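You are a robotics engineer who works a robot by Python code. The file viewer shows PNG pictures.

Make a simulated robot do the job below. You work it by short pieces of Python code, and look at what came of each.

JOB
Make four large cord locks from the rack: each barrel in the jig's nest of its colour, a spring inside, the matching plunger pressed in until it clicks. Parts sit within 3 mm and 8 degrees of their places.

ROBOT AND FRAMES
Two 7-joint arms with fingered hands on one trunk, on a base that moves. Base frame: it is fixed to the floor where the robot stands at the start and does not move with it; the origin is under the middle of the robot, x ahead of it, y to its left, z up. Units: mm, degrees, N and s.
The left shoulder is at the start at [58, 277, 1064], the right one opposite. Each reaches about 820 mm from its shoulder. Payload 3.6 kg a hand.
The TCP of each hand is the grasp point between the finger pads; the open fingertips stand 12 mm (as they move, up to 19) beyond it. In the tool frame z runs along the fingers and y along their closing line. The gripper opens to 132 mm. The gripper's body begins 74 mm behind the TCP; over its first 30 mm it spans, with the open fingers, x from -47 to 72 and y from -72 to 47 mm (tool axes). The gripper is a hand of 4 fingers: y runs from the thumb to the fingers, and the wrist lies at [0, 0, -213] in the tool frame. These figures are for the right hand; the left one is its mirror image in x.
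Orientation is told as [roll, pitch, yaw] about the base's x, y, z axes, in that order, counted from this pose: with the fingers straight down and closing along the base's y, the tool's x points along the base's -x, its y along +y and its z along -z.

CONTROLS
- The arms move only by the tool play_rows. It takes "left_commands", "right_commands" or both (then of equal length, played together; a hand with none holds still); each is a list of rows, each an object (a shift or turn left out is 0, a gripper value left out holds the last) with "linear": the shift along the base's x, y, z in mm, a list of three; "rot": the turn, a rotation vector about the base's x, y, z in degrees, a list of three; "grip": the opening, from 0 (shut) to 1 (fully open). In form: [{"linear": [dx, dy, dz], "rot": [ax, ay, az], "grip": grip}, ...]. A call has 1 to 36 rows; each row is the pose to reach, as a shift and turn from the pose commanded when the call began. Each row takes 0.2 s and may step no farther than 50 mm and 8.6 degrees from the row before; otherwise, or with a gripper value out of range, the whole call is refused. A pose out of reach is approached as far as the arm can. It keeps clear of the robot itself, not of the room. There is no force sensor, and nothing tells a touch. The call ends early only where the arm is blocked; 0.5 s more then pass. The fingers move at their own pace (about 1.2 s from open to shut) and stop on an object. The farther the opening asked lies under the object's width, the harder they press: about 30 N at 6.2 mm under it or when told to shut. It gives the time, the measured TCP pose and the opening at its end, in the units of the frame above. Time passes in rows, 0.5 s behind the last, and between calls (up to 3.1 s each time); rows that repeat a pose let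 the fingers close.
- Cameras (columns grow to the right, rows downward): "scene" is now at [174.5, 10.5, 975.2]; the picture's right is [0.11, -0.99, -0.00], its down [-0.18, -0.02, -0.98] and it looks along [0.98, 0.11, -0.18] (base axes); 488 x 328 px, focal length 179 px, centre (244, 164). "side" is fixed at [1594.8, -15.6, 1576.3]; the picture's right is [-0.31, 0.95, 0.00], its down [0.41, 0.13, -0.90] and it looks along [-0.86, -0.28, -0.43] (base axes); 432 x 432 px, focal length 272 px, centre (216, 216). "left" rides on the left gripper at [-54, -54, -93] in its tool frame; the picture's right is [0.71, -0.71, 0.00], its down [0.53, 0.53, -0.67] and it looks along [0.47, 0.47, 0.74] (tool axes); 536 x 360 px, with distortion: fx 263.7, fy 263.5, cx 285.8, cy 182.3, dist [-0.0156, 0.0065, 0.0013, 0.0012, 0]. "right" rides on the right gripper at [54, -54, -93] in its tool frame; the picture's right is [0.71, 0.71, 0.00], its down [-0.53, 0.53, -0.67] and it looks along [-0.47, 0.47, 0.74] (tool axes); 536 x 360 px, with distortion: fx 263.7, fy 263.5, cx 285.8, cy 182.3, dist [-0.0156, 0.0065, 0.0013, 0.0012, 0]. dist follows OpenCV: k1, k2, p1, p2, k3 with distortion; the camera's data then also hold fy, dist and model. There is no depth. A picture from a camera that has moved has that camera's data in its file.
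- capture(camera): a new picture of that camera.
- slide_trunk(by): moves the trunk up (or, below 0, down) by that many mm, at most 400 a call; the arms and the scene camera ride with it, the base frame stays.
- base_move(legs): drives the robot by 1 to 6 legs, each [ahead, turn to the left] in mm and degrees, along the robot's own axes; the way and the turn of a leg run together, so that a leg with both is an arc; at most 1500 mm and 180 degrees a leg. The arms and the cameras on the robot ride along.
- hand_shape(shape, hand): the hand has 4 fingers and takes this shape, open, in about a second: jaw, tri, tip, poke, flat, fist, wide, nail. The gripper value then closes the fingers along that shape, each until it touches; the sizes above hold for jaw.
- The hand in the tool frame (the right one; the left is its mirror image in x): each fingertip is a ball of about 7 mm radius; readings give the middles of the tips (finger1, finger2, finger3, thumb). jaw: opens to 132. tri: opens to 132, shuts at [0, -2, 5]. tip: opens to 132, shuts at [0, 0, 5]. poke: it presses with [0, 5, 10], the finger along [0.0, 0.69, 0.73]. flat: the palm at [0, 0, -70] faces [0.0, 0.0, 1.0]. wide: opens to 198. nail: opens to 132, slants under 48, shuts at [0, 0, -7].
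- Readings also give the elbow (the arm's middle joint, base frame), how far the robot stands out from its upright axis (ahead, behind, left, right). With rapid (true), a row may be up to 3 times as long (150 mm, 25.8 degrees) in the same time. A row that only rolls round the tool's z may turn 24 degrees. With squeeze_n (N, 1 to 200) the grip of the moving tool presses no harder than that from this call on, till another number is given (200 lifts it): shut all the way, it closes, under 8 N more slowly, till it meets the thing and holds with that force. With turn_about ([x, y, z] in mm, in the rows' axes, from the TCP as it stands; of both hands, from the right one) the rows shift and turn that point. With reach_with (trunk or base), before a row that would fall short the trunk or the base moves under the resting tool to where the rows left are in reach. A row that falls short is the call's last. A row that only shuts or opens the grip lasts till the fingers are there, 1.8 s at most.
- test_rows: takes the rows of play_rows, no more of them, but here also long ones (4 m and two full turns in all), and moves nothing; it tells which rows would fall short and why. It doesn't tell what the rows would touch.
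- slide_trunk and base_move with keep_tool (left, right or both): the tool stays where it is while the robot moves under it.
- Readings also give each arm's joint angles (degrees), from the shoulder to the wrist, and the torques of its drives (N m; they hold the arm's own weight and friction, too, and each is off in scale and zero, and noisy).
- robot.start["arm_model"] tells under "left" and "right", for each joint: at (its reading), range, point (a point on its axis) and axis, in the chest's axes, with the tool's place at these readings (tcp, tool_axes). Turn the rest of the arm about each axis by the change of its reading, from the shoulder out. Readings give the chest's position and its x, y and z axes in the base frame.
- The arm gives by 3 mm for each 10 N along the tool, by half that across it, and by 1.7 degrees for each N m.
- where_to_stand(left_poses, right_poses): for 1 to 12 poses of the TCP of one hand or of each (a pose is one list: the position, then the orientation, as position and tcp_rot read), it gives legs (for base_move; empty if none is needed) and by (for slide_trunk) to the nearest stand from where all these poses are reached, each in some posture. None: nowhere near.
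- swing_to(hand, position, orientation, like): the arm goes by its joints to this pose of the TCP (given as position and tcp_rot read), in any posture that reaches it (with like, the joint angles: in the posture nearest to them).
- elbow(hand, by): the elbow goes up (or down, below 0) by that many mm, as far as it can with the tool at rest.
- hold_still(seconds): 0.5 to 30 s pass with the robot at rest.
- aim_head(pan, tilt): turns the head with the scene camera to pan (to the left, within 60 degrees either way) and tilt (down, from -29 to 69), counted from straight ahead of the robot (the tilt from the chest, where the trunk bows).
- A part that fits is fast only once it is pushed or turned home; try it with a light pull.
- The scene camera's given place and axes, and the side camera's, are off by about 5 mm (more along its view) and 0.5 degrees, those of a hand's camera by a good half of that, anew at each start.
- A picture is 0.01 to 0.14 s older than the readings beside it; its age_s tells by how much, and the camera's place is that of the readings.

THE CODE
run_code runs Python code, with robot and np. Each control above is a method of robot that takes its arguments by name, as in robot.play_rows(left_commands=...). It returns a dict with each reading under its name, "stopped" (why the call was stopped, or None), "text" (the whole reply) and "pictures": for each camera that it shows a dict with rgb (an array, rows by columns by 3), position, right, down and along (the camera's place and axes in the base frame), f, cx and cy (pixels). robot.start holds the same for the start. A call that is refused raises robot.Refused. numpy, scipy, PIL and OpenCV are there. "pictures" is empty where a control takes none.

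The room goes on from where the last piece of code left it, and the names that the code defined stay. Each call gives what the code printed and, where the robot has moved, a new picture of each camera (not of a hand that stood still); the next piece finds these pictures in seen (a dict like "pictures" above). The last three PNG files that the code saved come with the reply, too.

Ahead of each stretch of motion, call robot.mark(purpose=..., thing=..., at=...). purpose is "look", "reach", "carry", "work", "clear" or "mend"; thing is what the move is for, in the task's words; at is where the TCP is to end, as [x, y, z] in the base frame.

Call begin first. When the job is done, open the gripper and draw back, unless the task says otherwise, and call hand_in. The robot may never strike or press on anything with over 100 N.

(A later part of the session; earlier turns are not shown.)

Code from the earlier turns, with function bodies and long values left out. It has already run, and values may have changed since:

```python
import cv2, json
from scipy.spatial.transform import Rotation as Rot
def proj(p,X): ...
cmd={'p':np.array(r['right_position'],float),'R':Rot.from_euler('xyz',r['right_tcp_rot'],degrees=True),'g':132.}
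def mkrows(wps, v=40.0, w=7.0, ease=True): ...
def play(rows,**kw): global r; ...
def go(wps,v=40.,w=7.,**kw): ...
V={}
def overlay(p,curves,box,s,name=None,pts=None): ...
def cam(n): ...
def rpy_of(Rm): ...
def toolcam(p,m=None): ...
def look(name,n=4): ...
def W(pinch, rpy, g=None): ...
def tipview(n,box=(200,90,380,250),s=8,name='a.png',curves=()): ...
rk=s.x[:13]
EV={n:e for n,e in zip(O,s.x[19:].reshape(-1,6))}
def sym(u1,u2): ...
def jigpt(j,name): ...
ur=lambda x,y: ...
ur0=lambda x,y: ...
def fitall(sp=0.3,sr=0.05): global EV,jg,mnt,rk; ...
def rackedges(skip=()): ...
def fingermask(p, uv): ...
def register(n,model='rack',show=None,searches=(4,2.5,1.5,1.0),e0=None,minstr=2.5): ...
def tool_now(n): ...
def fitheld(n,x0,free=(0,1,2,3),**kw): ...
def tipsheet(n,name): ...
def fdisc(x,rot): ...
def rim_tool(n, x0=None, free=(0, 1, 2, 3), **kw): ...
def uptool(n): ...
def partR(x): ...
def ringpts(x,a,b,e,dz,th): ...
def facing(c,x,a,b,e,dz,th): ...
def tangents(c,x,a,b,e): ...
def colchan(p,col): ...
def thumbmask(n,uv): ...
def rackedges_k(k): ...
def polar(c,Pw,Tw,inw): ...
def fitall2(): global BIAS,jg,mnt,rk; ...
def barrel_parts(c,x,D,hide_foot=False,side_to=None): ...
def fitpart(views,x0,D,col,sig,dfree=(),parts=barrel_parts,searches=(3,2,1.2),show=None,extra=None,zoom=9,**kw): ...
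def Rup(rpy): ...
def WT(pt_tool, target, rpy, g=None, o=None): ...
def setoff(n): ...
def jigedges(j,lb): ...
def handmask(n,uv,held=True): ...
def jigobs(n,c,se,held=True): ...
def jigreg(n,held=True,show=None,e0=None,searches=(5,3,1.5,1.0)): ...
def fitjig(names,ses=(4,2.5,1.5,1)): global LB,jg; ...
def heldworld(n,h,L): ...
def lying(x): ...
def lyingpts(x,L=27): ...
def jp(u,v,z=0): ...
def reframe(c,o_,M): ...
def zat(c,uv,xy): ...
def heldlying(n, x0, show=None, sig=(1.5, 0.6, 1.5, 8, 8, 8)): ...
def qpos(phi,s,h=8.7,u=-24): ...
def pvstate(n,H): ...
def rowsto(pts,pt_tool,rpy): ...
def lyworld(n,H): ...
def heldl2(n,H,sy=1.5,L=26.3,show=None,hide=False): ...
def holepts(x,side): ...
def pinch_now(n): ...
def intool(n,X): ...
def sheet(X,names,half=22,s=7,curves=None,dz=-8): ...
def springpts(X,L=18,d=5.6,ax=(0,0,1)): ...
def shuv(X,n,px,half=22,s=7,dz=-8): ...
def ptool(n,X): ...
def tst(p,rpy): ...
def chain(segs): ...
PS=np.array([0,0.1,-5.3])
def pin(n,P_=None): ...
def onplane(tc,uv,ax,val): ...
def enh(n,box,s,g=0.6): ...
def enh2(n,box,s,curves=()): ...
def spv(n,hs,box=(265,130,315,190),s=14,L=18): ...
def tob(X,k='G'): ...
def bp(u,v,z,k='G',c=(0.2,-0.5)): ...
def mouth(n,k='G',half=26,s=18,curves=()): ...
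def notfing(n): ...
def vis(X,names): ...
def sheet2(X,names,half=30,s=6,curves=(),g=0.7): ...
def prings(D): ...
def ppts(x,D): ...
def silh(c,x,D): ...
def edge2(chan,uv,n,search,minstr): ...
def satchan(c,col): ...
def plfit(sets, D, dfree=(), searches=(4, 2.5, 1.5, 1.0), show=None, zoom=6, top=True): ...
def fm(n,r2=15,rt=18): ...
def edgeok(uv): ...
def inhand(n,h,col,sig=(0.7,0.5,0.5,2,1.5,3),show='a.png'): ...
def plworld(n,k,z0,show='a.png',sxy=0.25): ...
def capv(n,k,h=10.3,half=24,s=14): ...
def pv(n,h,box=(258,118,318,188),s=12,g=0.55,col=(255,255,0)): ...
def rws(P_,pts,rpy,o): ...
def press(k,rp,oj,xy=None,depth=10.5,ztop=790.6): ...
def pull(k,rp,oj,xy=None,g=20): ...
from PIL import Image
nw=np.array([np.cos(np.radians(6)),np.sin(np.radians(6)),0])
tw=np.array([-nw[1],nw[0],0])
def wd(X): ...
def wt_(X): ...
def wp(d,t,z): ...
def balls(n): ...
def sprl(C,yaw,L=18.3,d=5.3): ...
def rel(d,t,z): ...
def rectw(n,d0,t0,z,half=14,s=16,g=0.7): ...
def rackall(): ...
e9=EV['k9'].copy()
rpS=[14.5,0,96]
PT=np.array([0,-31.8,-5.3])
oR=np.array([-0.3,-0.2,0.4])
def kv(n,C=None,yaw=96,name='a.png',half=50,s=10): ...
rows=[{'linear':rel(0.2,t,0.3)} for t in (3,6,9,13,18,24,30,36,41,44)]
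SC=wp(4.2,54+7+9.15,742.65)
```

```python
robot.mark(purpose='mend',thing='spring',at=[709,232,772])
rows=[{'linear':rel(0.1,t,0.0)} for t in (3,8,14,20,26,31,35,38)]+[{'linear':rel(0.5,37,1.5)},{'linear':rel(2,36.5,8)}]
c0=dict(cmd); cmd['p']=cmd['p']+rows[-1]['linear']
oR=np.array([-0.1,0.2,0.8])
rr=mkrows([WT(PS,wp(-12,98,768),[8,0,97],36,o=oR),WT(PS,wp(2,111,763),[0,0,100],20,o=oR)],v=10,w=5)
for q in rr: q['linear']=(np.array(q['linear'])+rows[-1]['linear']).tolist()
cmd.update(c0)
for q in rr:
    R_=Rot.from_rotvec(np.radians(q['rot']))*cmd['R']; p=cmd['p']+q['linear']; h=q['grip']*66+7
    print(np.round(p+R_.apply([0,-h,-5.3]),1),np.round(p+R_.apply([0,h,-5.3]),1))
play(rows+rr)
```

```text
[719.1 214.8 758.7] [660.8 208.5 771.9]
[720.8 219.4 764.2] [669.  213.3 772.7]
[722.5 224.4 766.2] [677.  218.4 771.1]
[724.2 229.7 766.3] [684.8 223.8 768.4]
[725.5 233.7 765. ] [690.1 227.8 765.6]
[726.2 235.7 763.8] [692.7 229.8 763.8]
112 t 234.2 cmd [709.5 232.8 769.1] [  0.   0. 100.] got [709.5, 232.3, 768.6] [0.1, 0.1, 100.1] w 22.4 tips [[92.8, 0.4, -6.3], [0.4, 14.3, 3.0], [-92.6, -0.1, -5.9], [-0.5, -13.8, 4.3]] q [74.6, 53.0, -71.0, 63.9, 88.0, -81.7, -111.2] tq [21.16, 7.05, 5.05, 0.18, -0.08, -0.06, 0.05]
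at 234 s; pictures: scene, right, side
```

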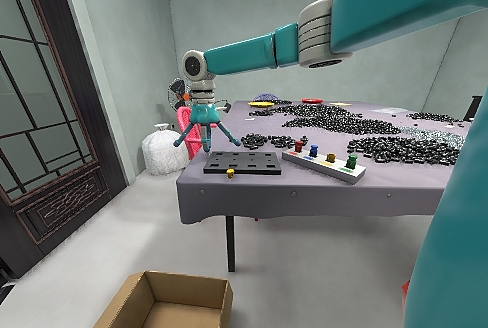

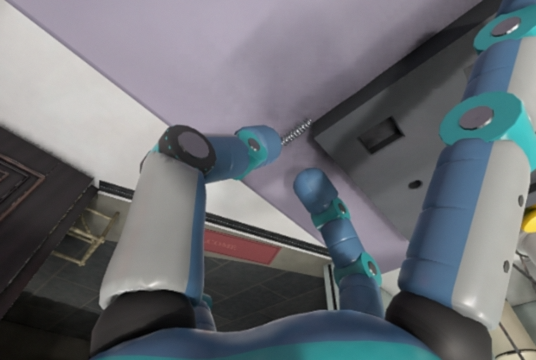

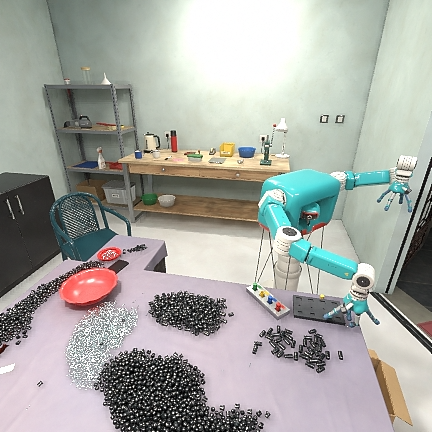

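```python
look('kc'); register('kc',model=rackall,show='b.png'); setoff('kc')
Image.fromarray(rectw('kc',3,108,742.65,half=25,s=20,g=0.7)).save('a.png')
```

```text
kc true tcp [709.19, 232.73, 766.72] [0.09, 0.07, 100.03] off [0.27, 0.06, 2.38] [0.08, -0.08, -0.03]
reg kc [-0.8, 0.13, -2.03, 0.01, -0.01, 0.12] n 81 med 0.15 sd [0.17, 0.17, 0.24]
off [1.06, -0.07, 4.4]
at 234 s; pictures: b.png, a.png
```

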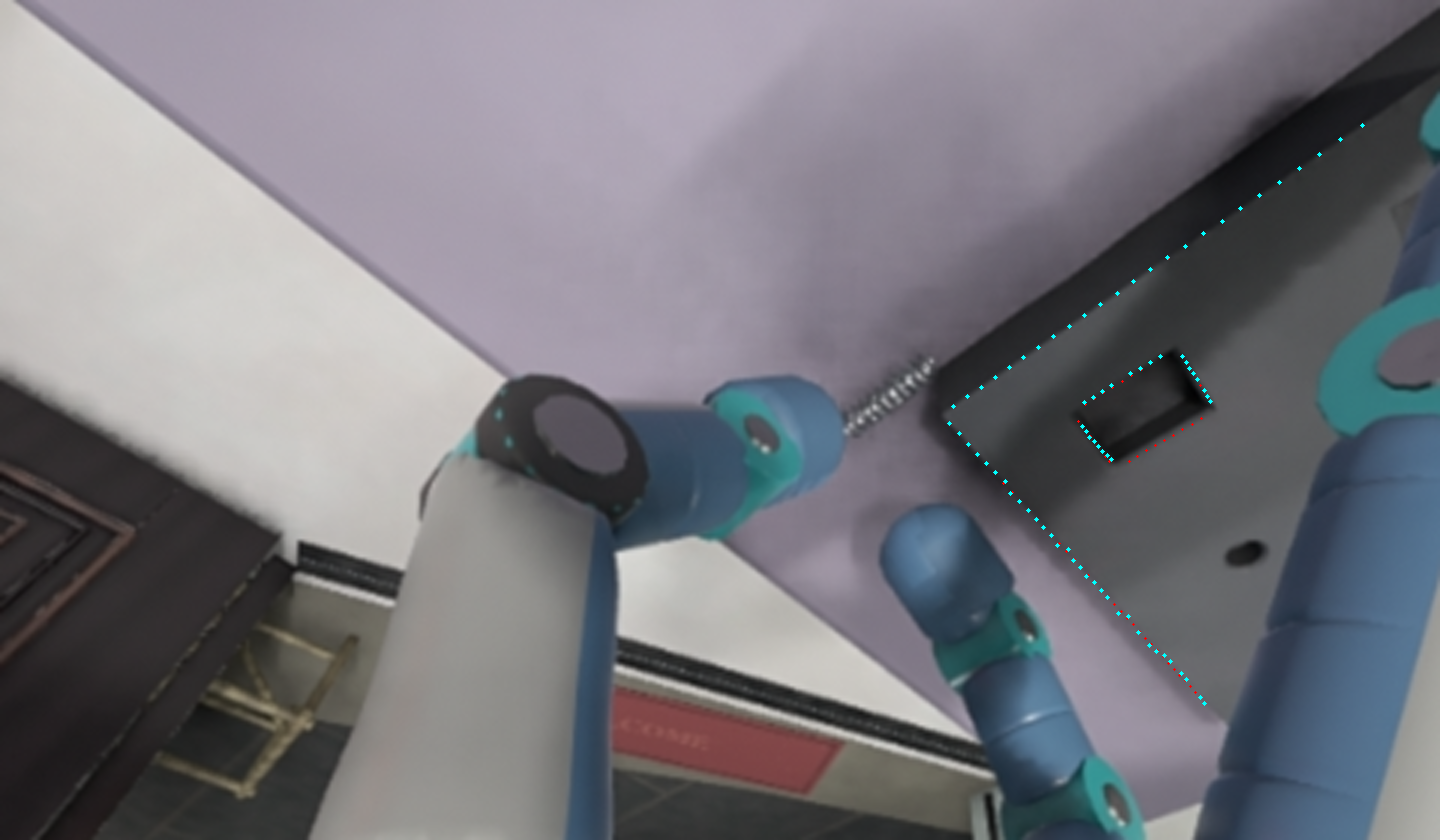

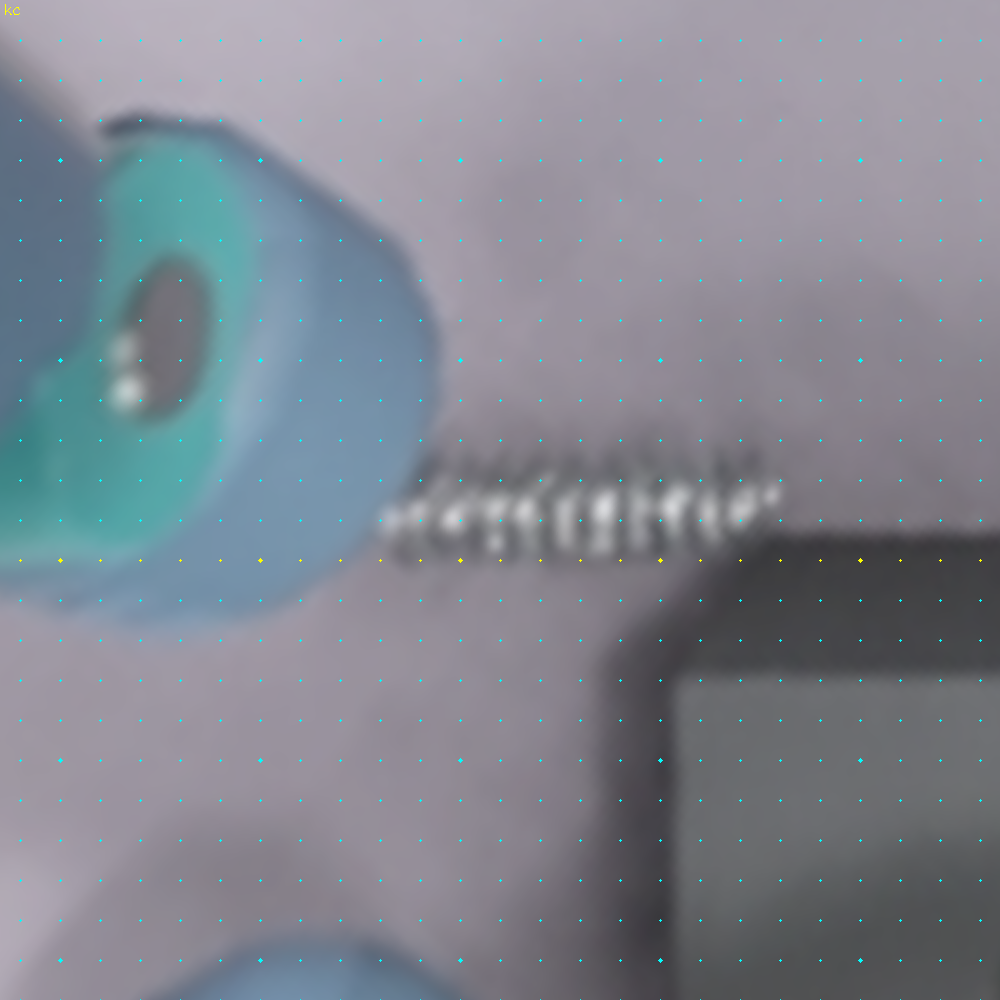

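```python
def rackall():
    P1,T1=rackedges(); P2=[];T2=[]
    hl,hw=rk[4]/2,rk[5]/2
    for t in np.arange(-hl+2,hl-1,2.5):
        P2.append(wp(0,t,753));T2.append(tw)
        P2.append(wp(0,t,740));T2.append(tw)
    for d in np.arange(-2*hw+2,-1,2.5):
        P2+= [wp(d,hl,753),wp(d,-hl,753)]; T2+=[nw,nw]
    return np.vstack([P1,P2]),np.vstack([T1,T2]),None
look('kc')
for e0 in ([0,0,0,0,0,0],[0.3,0,1.2,0,0,0]):
    register('kc',model=rackall,searches=(1.5,1.2,1,1),e0=e0,show='b.png'); setoff('kc')
register('kc'); setoff('kc')
register('kc',model=rackall,searches=(1.2,1,1),e0=EV['kc']); setoff('kc')
Image.fromarray(rectw('kc',3,108,742.65,half=25,s=20,g=0.7)).save('a.png')
for p in [15,20,25,30]:
    for sgn in (1,-1):
        w_=WT(PS,wp(2.5,108,746),[0,sgn*p,96]); R_=Rup([0,sgn*p,96]); print(sgn*p,np.round(R_@[0,0,1],2),tst(w_[0],w_[1])[:60].replace('\n',' '))
```

```text
kc true tcp [709.19, 232.73, 766.72] [0.09, 0.07, 100.03] off [0.27, 0.06, 2.38] [0.08, -0.08, -0.03]
reg kc [-0.69, 0.07, -2.0, -0.01, 0.04, 0.04] n 114 med 0.19 sd [0.17, 0.17, 0.21]
off [0.96, -0.01, 4.38]
reg kc [-0.69, 0.07, -2.0, -0.01, 0.04, 0.04] n 114 med 0.19 sd [0.17, 0.17, 0.22]
off [0.96, -0.01, 4.38]
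reg kc [-1.23, -0.08, -1.37, -0.01, 0.01, -0.0] n 30 med 0.09 sd [0.38, 0.18, 0.44]
off [1.5, 0.14, 3.74]
reg kc [-2.11, 0.03, -2.26, -0.01, -0.03, 0.1] n 58 med 0.14 sd [0.23, 0.17, 0.24]
off [2.38, 0.03, 4.63]
15 [-0.   0.3  1. ] every row is in reach right fingertips at the last pose, as 
-15 [ 0.  -0.3  1. ] every row is in reach right fingertips at the last pose, as 
20 [-0.   0.3  0.9] every row is in reach right fingertips at the last pose, as 
-20 [ 0.  -0.3  0.9] every row is in reach right fingertips at the last pose, as 
25 [-0.   0.4  0.9] every row is in reach right fingertips at the last pose, as 
-25 [ 0.  -0.4  0.9] every row is in reach right fingertips at the last pose, as 
30 [-0.1  0.5  0.9] right hand would fall short: row 1 (row 1: the arm is stretc
-30 [ 0.1 -0.5  0.9] every row is in reach right fingertips at the last pose, as
at 234 s; pictures: scene, side, b.png, a.png
```

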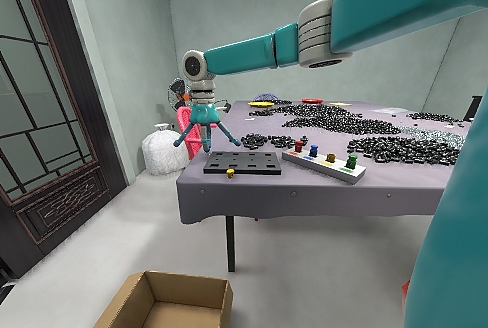

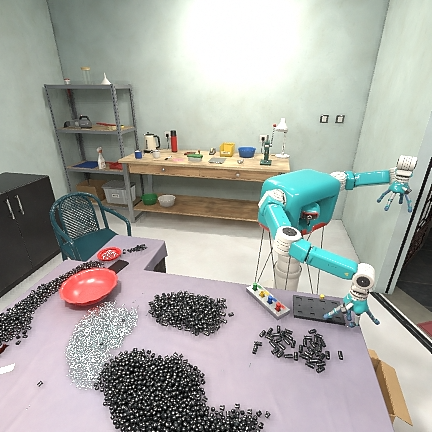

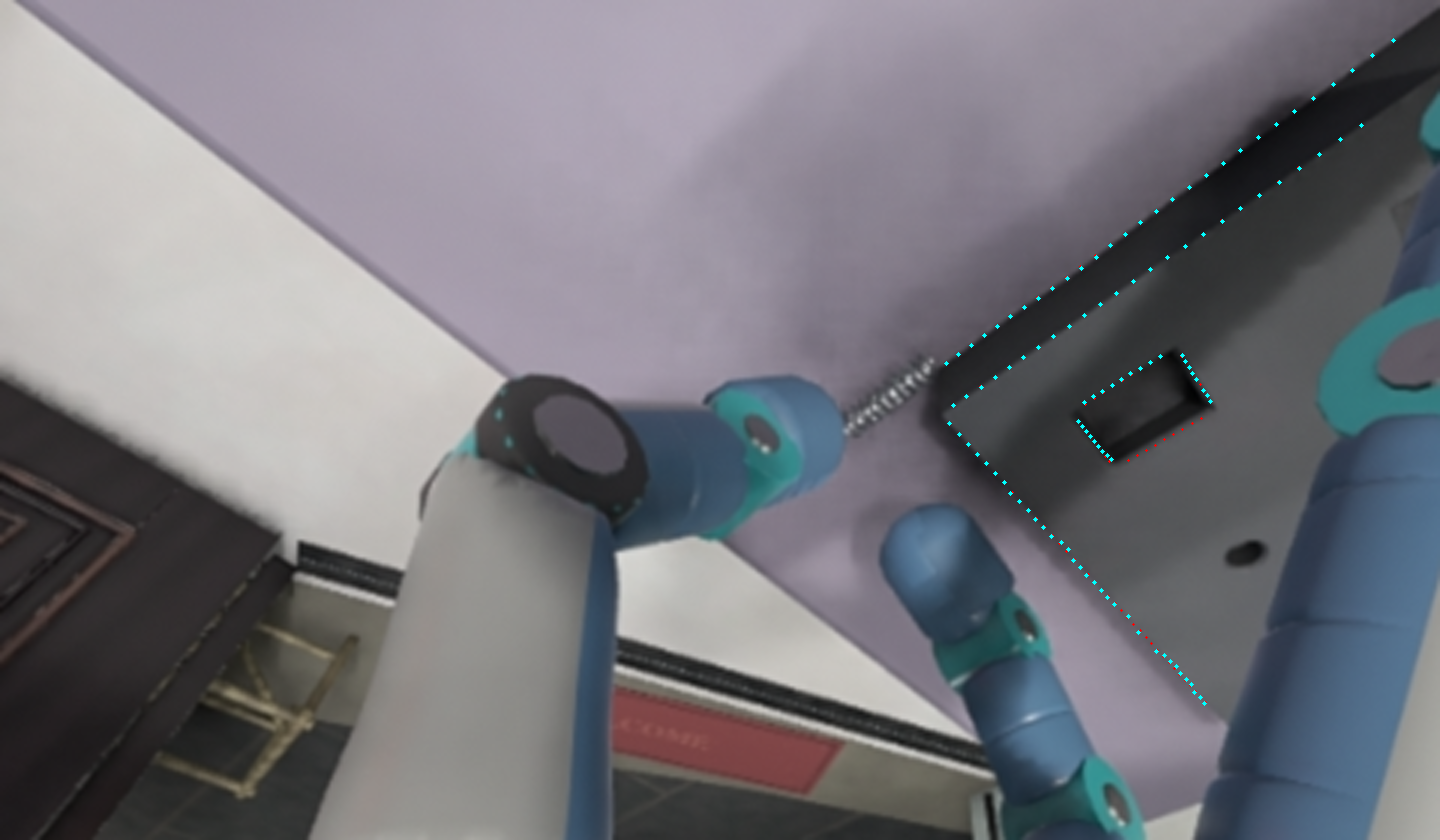

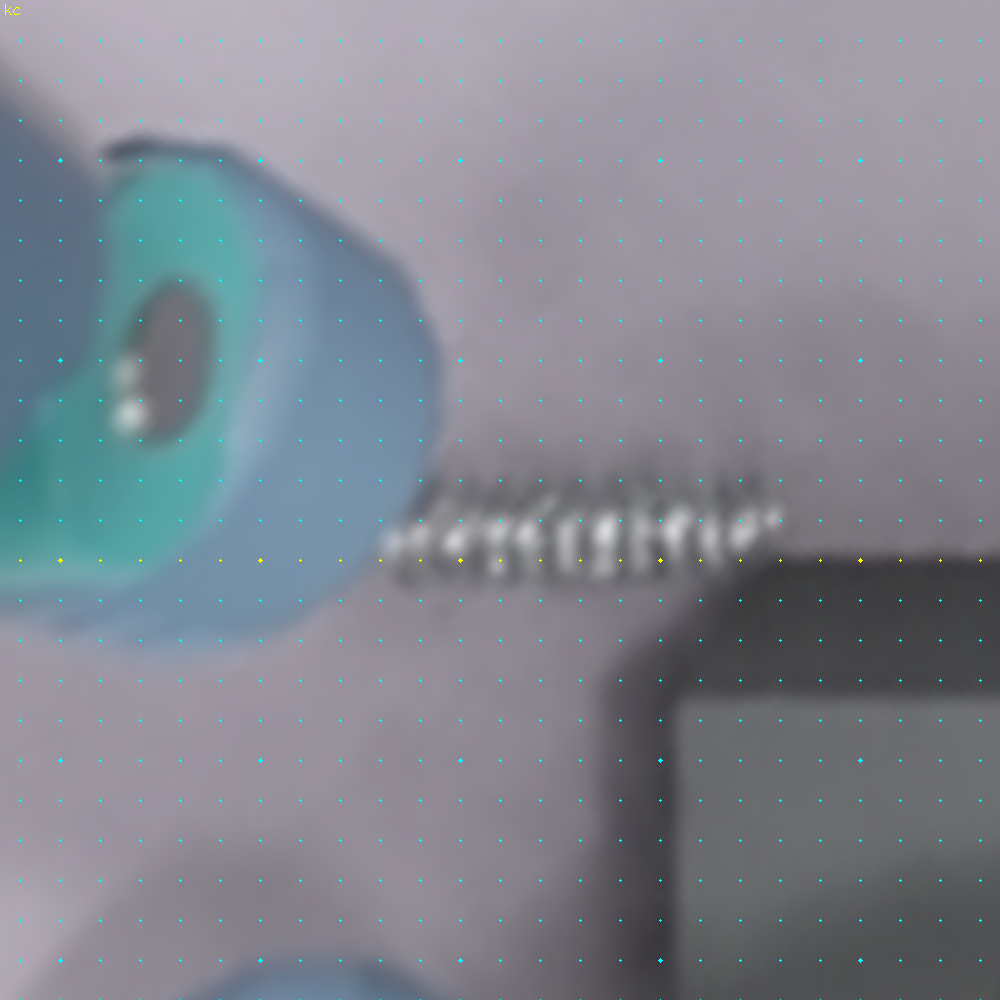

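```python
robot.mark(purpose='mend',thing='spring',at=[710,231,751])
rpS=[0,20,100]; oR=np.array([0.5,0,2.5])
SC=wp(2.9,104.3,742.65)
go([WT(PS,wp(2.6,109,759),[0,12,100],16,o=oR),WT(PS,wp(2.6,108.5,752),rpS,15,o=oR)],v=5,w=4,squeeze_n=3)
```

```text
113 t 235.9 cmd [710.6 232.  759.5] [ -0.  20. 100.] got [709.6, 230.7, 759.9] [0.1, 19.9, 100.0] w 16.7 tips [[96.0, -0.2, -9.4], [-0.4, 13.8, 4.8], [-96.4, -0.1, -9.1], [0.3, -14.1, 4.9]] q [80.8, 35.7, -78.8, 37.7, 83.7, -96.0, -118.7] tq [23.64, 5.64, 3.02, -1.19, -0.24, -0.36, -0.04]
at 236 s; pictures: scene, right, side
```

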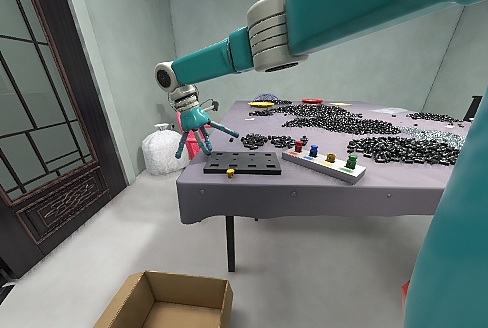

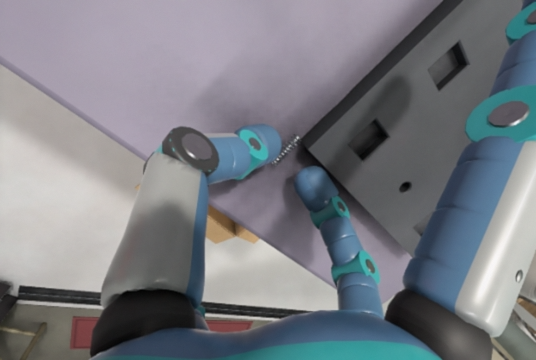

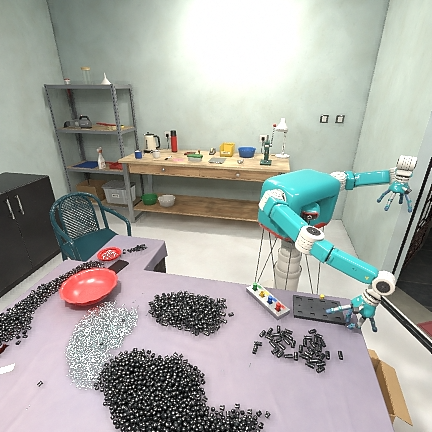

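```python
def kv(n,C=None,yaw=100,name='a.png',half=45,s=11,show=None):
    look(n); register(n,model=rackall,searches=(3,2,1.2,1),show=show); setoff(n)
    for b in balls(n)[1::2]: print(np.round(b,1),'d',round(wd(b),1),'t',round(wt_(b),1))
    p=pin(n); print('pinch d',round(wd(p),1),'t',round(wt_(p),1),'z',round(p[2],1))
    C=SC if C is None else C; u=proj(cam(n),C)[0].astype(int); x0=max(u[0]-half,0); y0=max(u[1]-half+10,0)
    tipview(n,(x0,y0,x0+2*half,y0+2*half),s,name=name,curves=[(sprl(C,yaw),(255,255,0))])
kv('kd',show='b.png')
```

```text
kd true tcp [709.82, 231.6, 759.71] [0.28, 19.9, 99.97] off [0.78, 0.36, -0.23] [-0.05, -0.28, 0.13]
reg kd [0.77, -1.3, -1.34, 0.09, 0.12, -0.1] n 151 med 0.16 sd [0.15, 0.17, 0.16]
off [0.01, 1.66, 1.11]
[697.2 226.7 753.8] d -10.8 t 106.4
[724.8 230.8 753.8] d 17.1 t 107.6
pinch d 2.9 t 106.8 z 753.4
at 236 s; pictures: b.png, a.png
```

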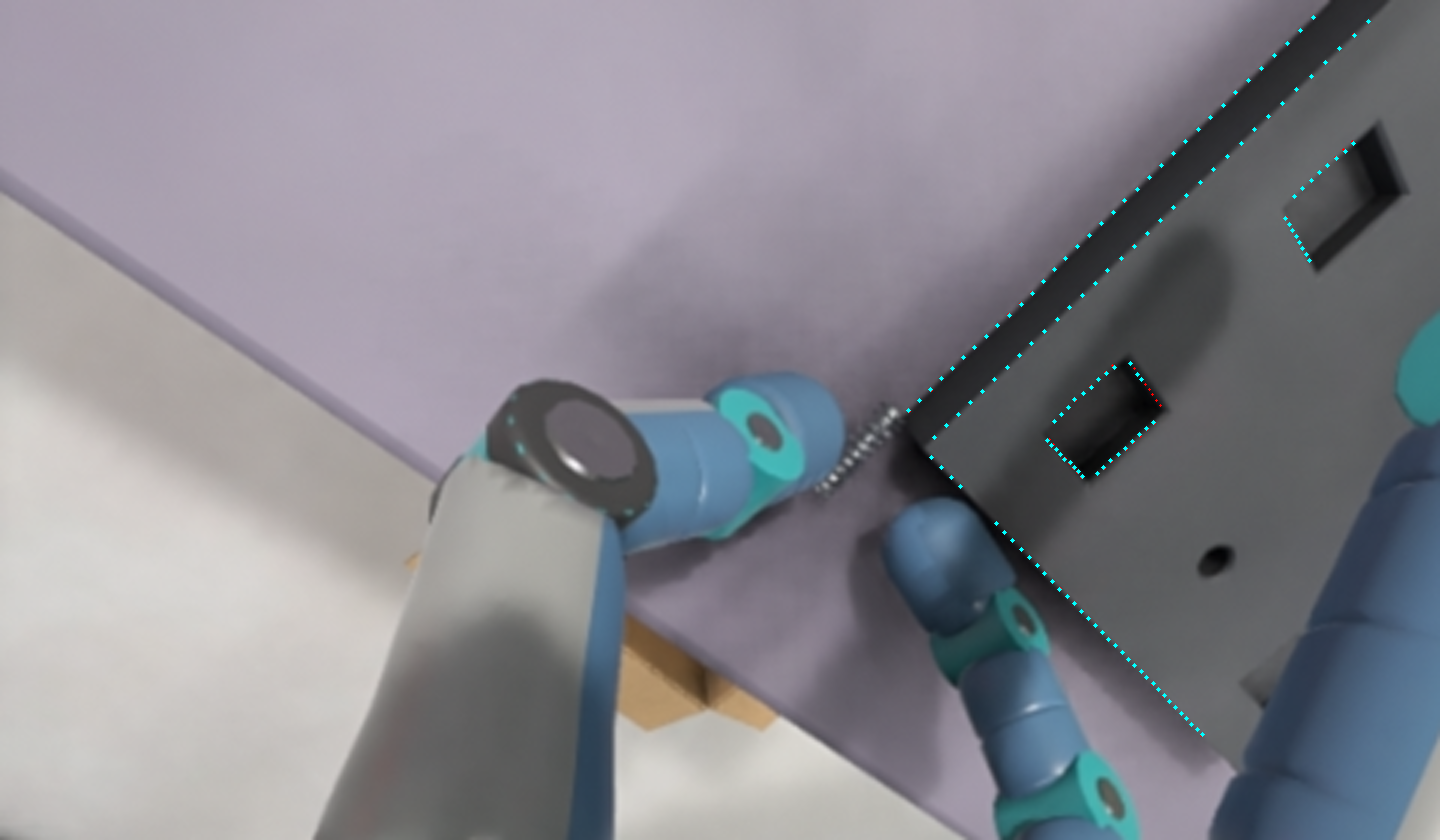

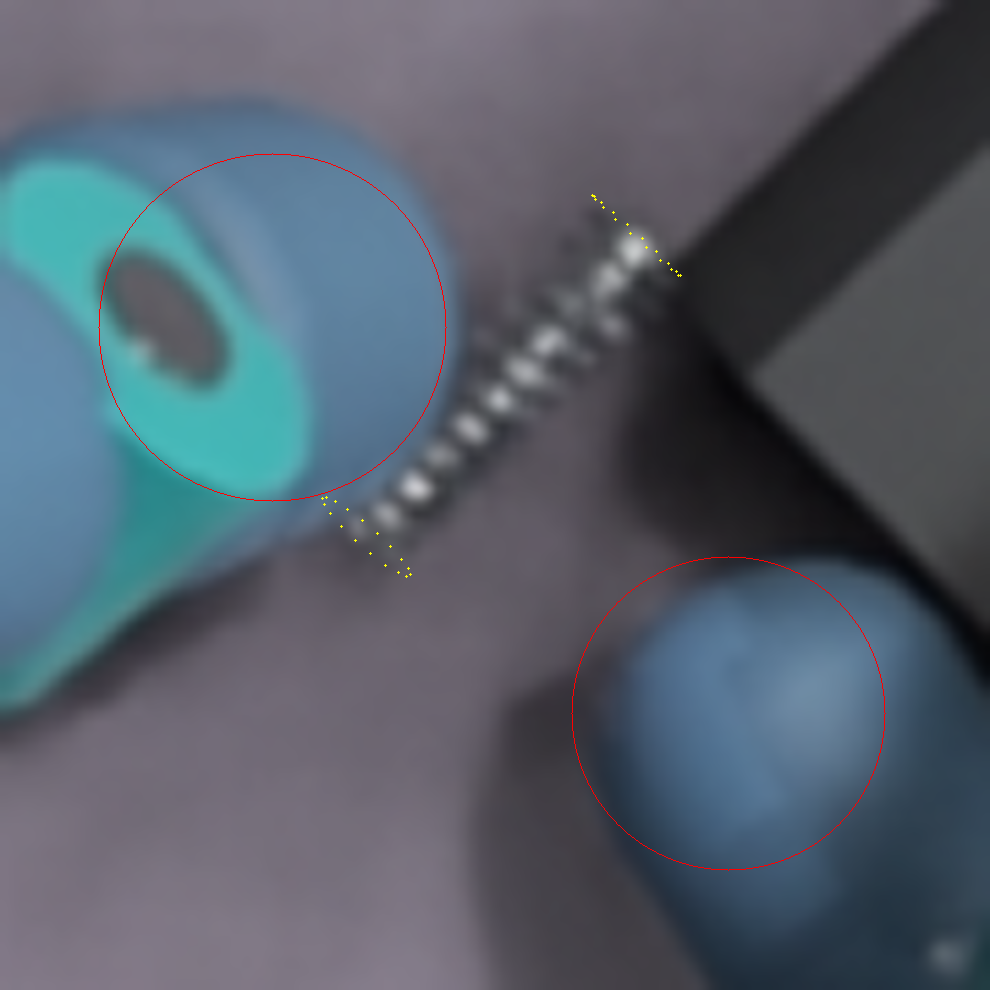

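```python
rows=[{'linear':rel(*a)} for a in [(-0.1,1.0,-2.5),(-0.3,1.6,-5.2),(-0.3,1.7,-7.0),(-0.3,1.7,-7.8)]]
play(rows); kv('ke')
```

```text
114 t 237.0 cmd [710.1 233.6 751.7] [ -0.  20. 100.] got [711.4, 232.8, 752.7] [0.0, 19.8, 100.0] w 15.0 tips [[96.0, -0.2, -9.4], [-0.4, 13.8, 4.8], [-96.4, -0.1, -9.1], [0.0, -13.0, 5.1]] q [80.6, 33.9, -78.9, 34.4, 83.2, -95.2, -120.2] tq [20.92, 4.43, 2.7, -0.25, 0.02, 0.05, 0.02]
ke true tcp [712.04, 233.15, 752.39] [0.03, 19.85, 99.9] off [-1.91, 0.47, -0.71] [-0.15, -0.05, 0.11]
reg ke [-1.37, -0.56, -2.83, 0.06, 0.04, -0.09] n 118 med 0.11 sd [0.16, 0.17, 0.18]
off [-0.54, 1.03, 2.12]
[697.3 229.  744.9] d -10.5 t 108.7
[723.8 233.1 744.8] d 16.3 t 110.0
pinch d 3.2 t 109.1 z 744.6
at 237 s; pictures: scene, right, side, a.png
```

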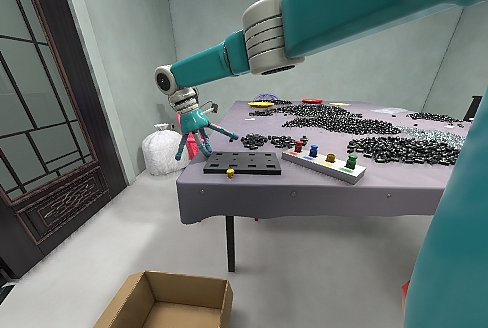

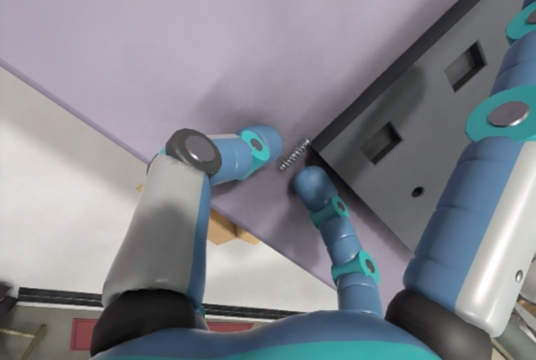

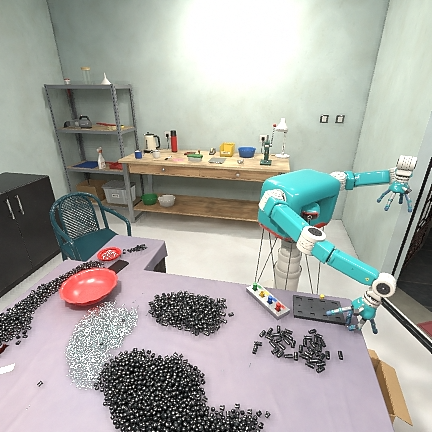

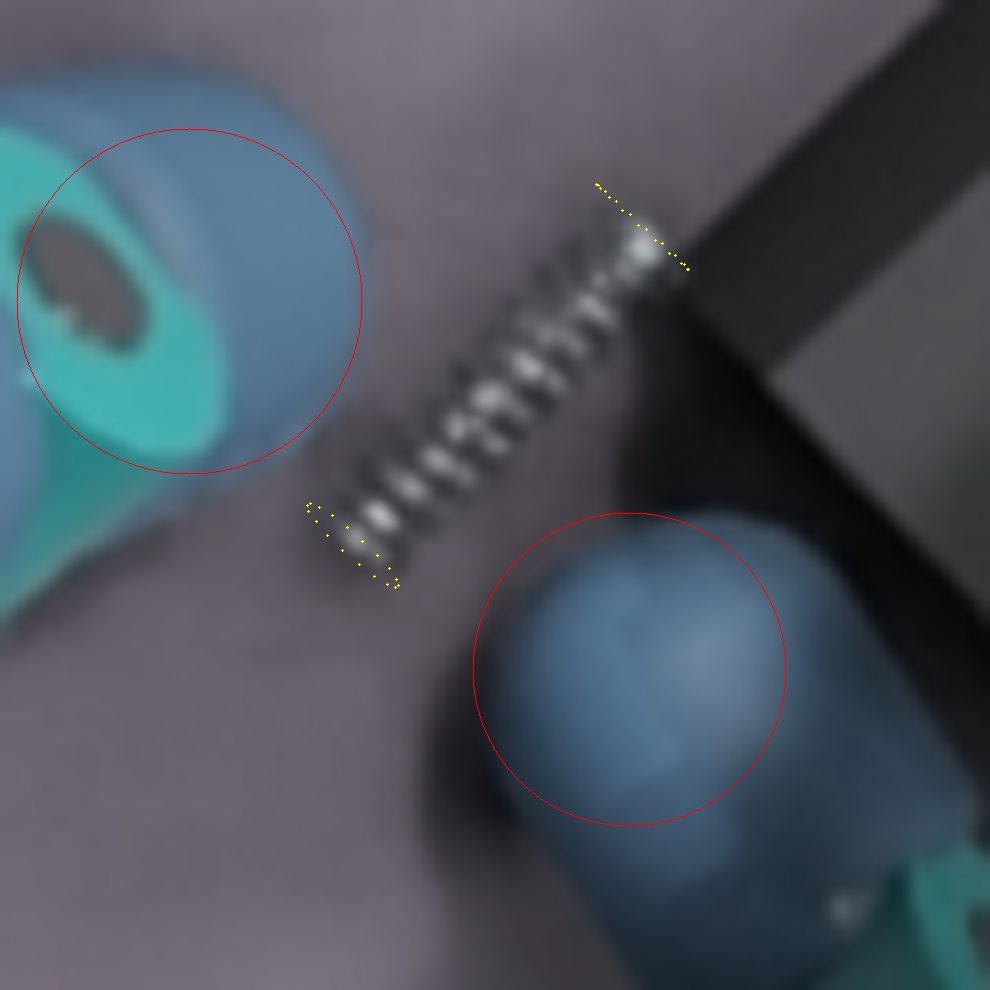

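```python
def shift(n1,n2,box):
    a=V[n1]['rgb'][box[1]:box[3],box[0]:box[2]].astype(np.float32); b=V[n2]['rgb'][box[1]:box[3],box[0]:box[2]].astype(np.float32)
    fa=(a[...,1]-a[...,0])/(a.sum(2)+20); fb=(b[...,1]-b[...,0])/(b.sum(2)+20)
    w=np.eye(2,3,dtype=np.float32); cc,w=cv2.findTransformECC(fa,fb,w,cv2.MOTION_TRANSLATION,(3,100,1e-6),None,1); return np.round(w[:,2],2),round(cc,3)
print('thumb',shift('kd','ke',(232,120,280,175)),'f2',shift('kd','ke',(292,165,352,230)))
Image.fromarray(np.hstack([overlay(cam(n),[],(225,105,355,235),5) for n in ('kd','ke')])).save('a.png')
```

```text
thumb (array([1.6, 0.6], dtype=float32), 0.997) f2 (array([-0.5, -0.2], dtype=float32), 0.993)
at 237 s; pictures: a.png
```

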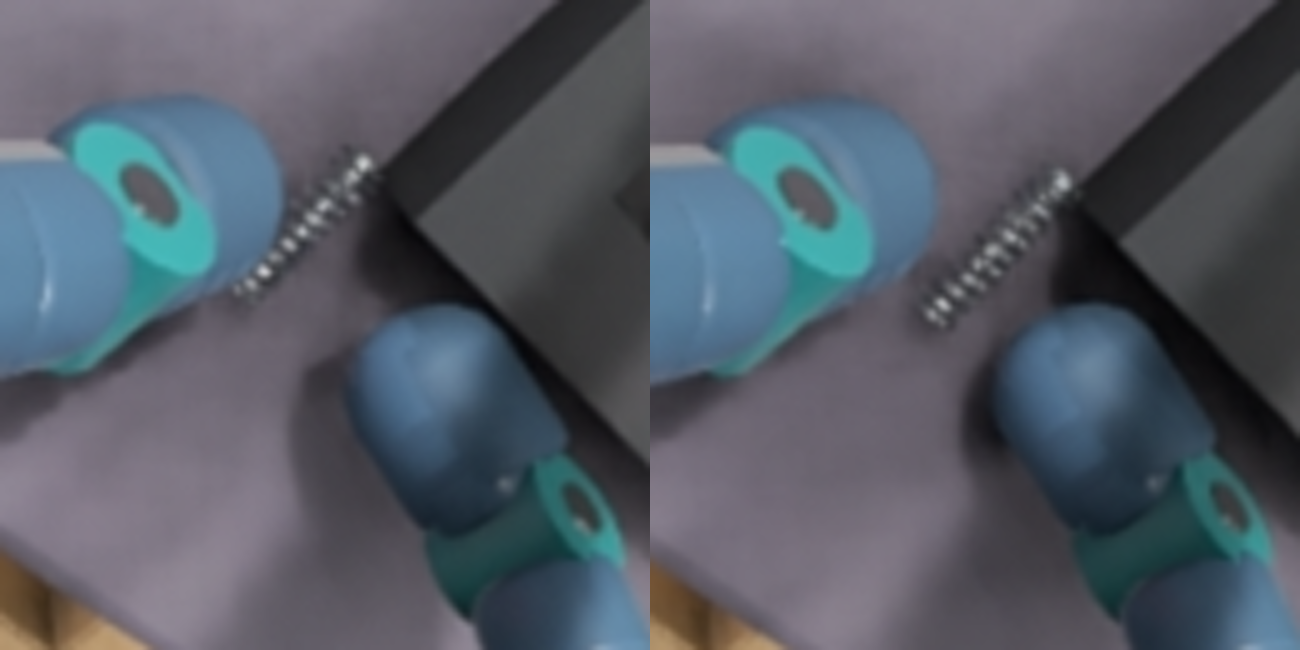

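```python
play([{'grip':0.0}],squeeze_n=3)
```

```text
115 t 237.7 cmd [710.1 233.6 751.7] [ -0.  20. 100.] got [711.4, 233.1, 753.0] [-0.1, 19.8, 100.0] w 1.7 tips [[96.0, -0.2, -9.4], [0.4, 8.3, 5.1], [-96.4, -0.1, -9.1], [-0.3, -6.6, 4.9]] q [80.6, 33.9, -78.9, 34.4, 83.2, -95.2, -120.2] tq [20.14, 4.36, 2.55, -0.48, 0.06, -0.13, -0.02]
at 238 s; pictures: scene, right, side
```

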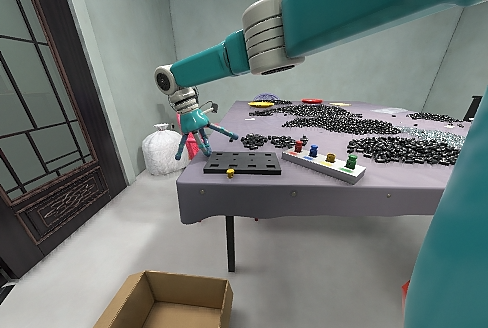

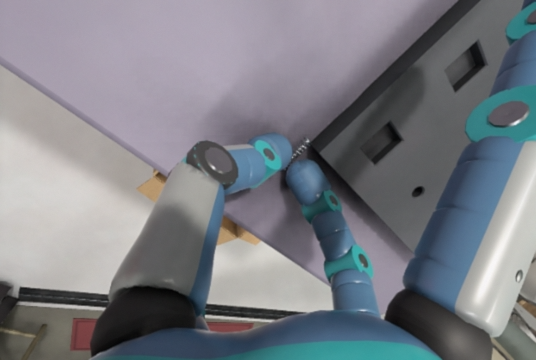

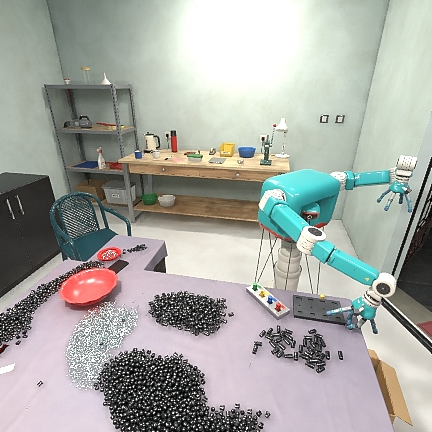

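```python
kv('kf'); print(V['kf']['read'])
```

```text
kf true tcp [711.88, 233.49, 752.78] [-0.01, 19.82, 99.91] off [-1.76, 0.13, -1.1] [-0.18, -0.03, 0.09]
reg kf [0.39, -0.45, -0.45, 0.02, 0.13, -0.13] n 135 med 0.18 sd [0.16, 0.17, 0.18]
off [-2.15, 0.58, -0.65]
[704.5 229.5 747.7] d -3.3 t 108.5
[719.  232.8 747.6] d 11.5 t 110.2
pinch d 4.9 t 109.4 z 747.3
{'right_position': [711.4, 233.1, 753.0], 'right_tcp_rot': [-0.1, 19.8, 100.0], 'right_gripper_width': 1.7, 'right_shape': 'tip', 'right_fingertips': [[96.0, -0.2, -9.4], [0.4, 8.3, 5.1], [-96.4, -0.1, -9.1], [-0.3, -6.6, 4.9]], 'right_joint angles': [80.6, 33.9, -78.9, 34.4, 83.2, -95.2, -120.2], 'right_joint torques': [20.14, 4.36, 2.55, -0.48, 0.06, -0.13, -0.02], 'right_elbow': [570.9, 48.2, 1011.8]}
at 238 s; pictures: a.png
```

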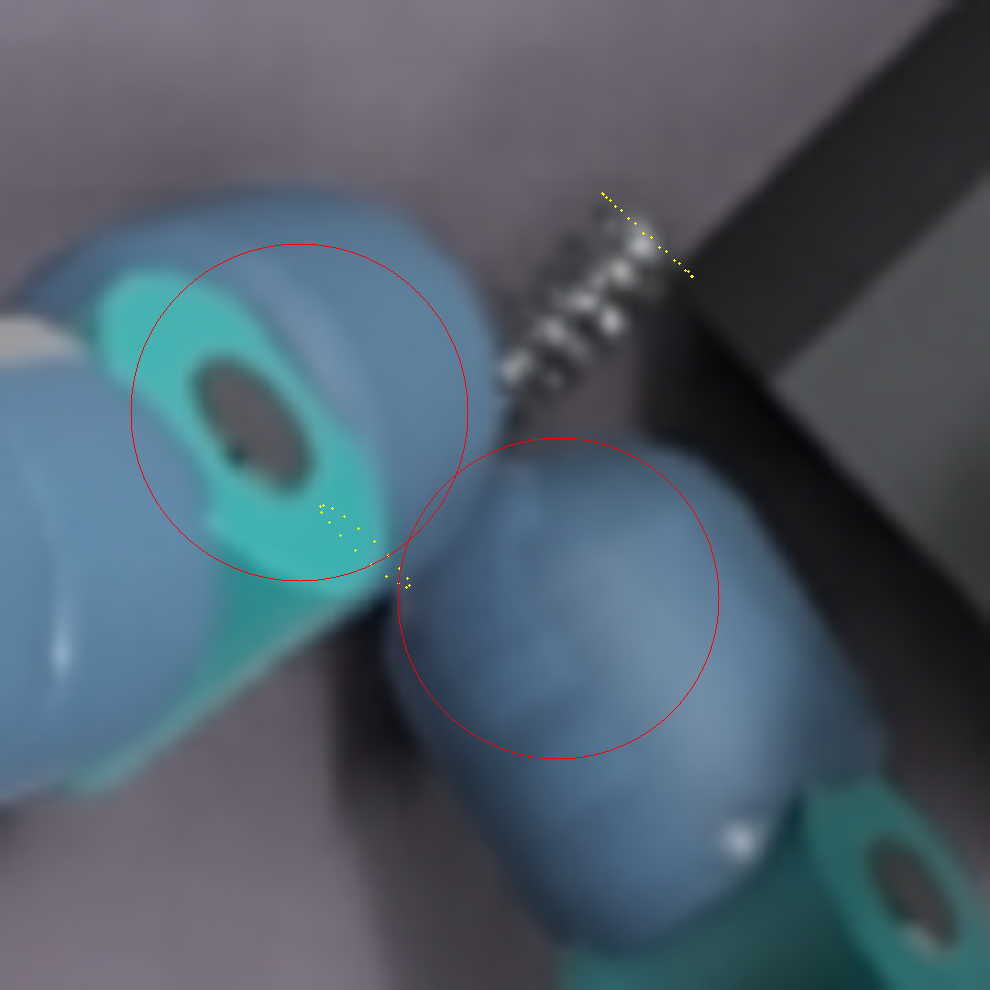

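```python
play([{'linear':[0,0,0]},{'linear':[0,0,1.5]},{'linear':[0,0,3.5]},{'linear':[0,0,6]}])
kv('kg',show='b.png')
Image.fromarray(np.hstack([overlay(cam(n),[],(255,115,335,195),8) for n in ('kf','kg')])).save('c.png')
```

```text
116 t 239.1 cmd [710.1 233.6 757.7] [ -0.  20. 100.] got [710.2, 230.6, 758.3] [0.2, 19.9, 99.9] w 0.0 tips [[87.2, -0.3, -1.4], [0.4, 3.8, 5.0], [-87.5, -0.4, -1.7], [-0.1, -1.4, 5.6]] q [80.7, 34.9, -78.6, 36.4, 83.4, -95.8, -119.3] tq [23.51, 5.88, 3.05, -1.18, -0.21, -0.3, -0.03]
kg true tcp [709.7, 232.02, 757.02] [0.27, 19.82, 100.08] off [0.42, 1.59, 0.66] [-0.13, -0.28, 0.01]
reg kg [1.0, -0.11, -0.68, 0.06, 0.13, -0.11] n 147 med 0.17 sd [0.15, 0.16, 0.15]
off [-0.58, 1.71, 1.34]
[707.3 229.2 751.8] d -0.5 t 107.9
[712.4 230.4 751. ] d 4.7 t 108.5
pinch d 3.2 t 108.4 z 751.4
at 239 s; pictures: scene, right, side, b.png, a.png, c.png
```

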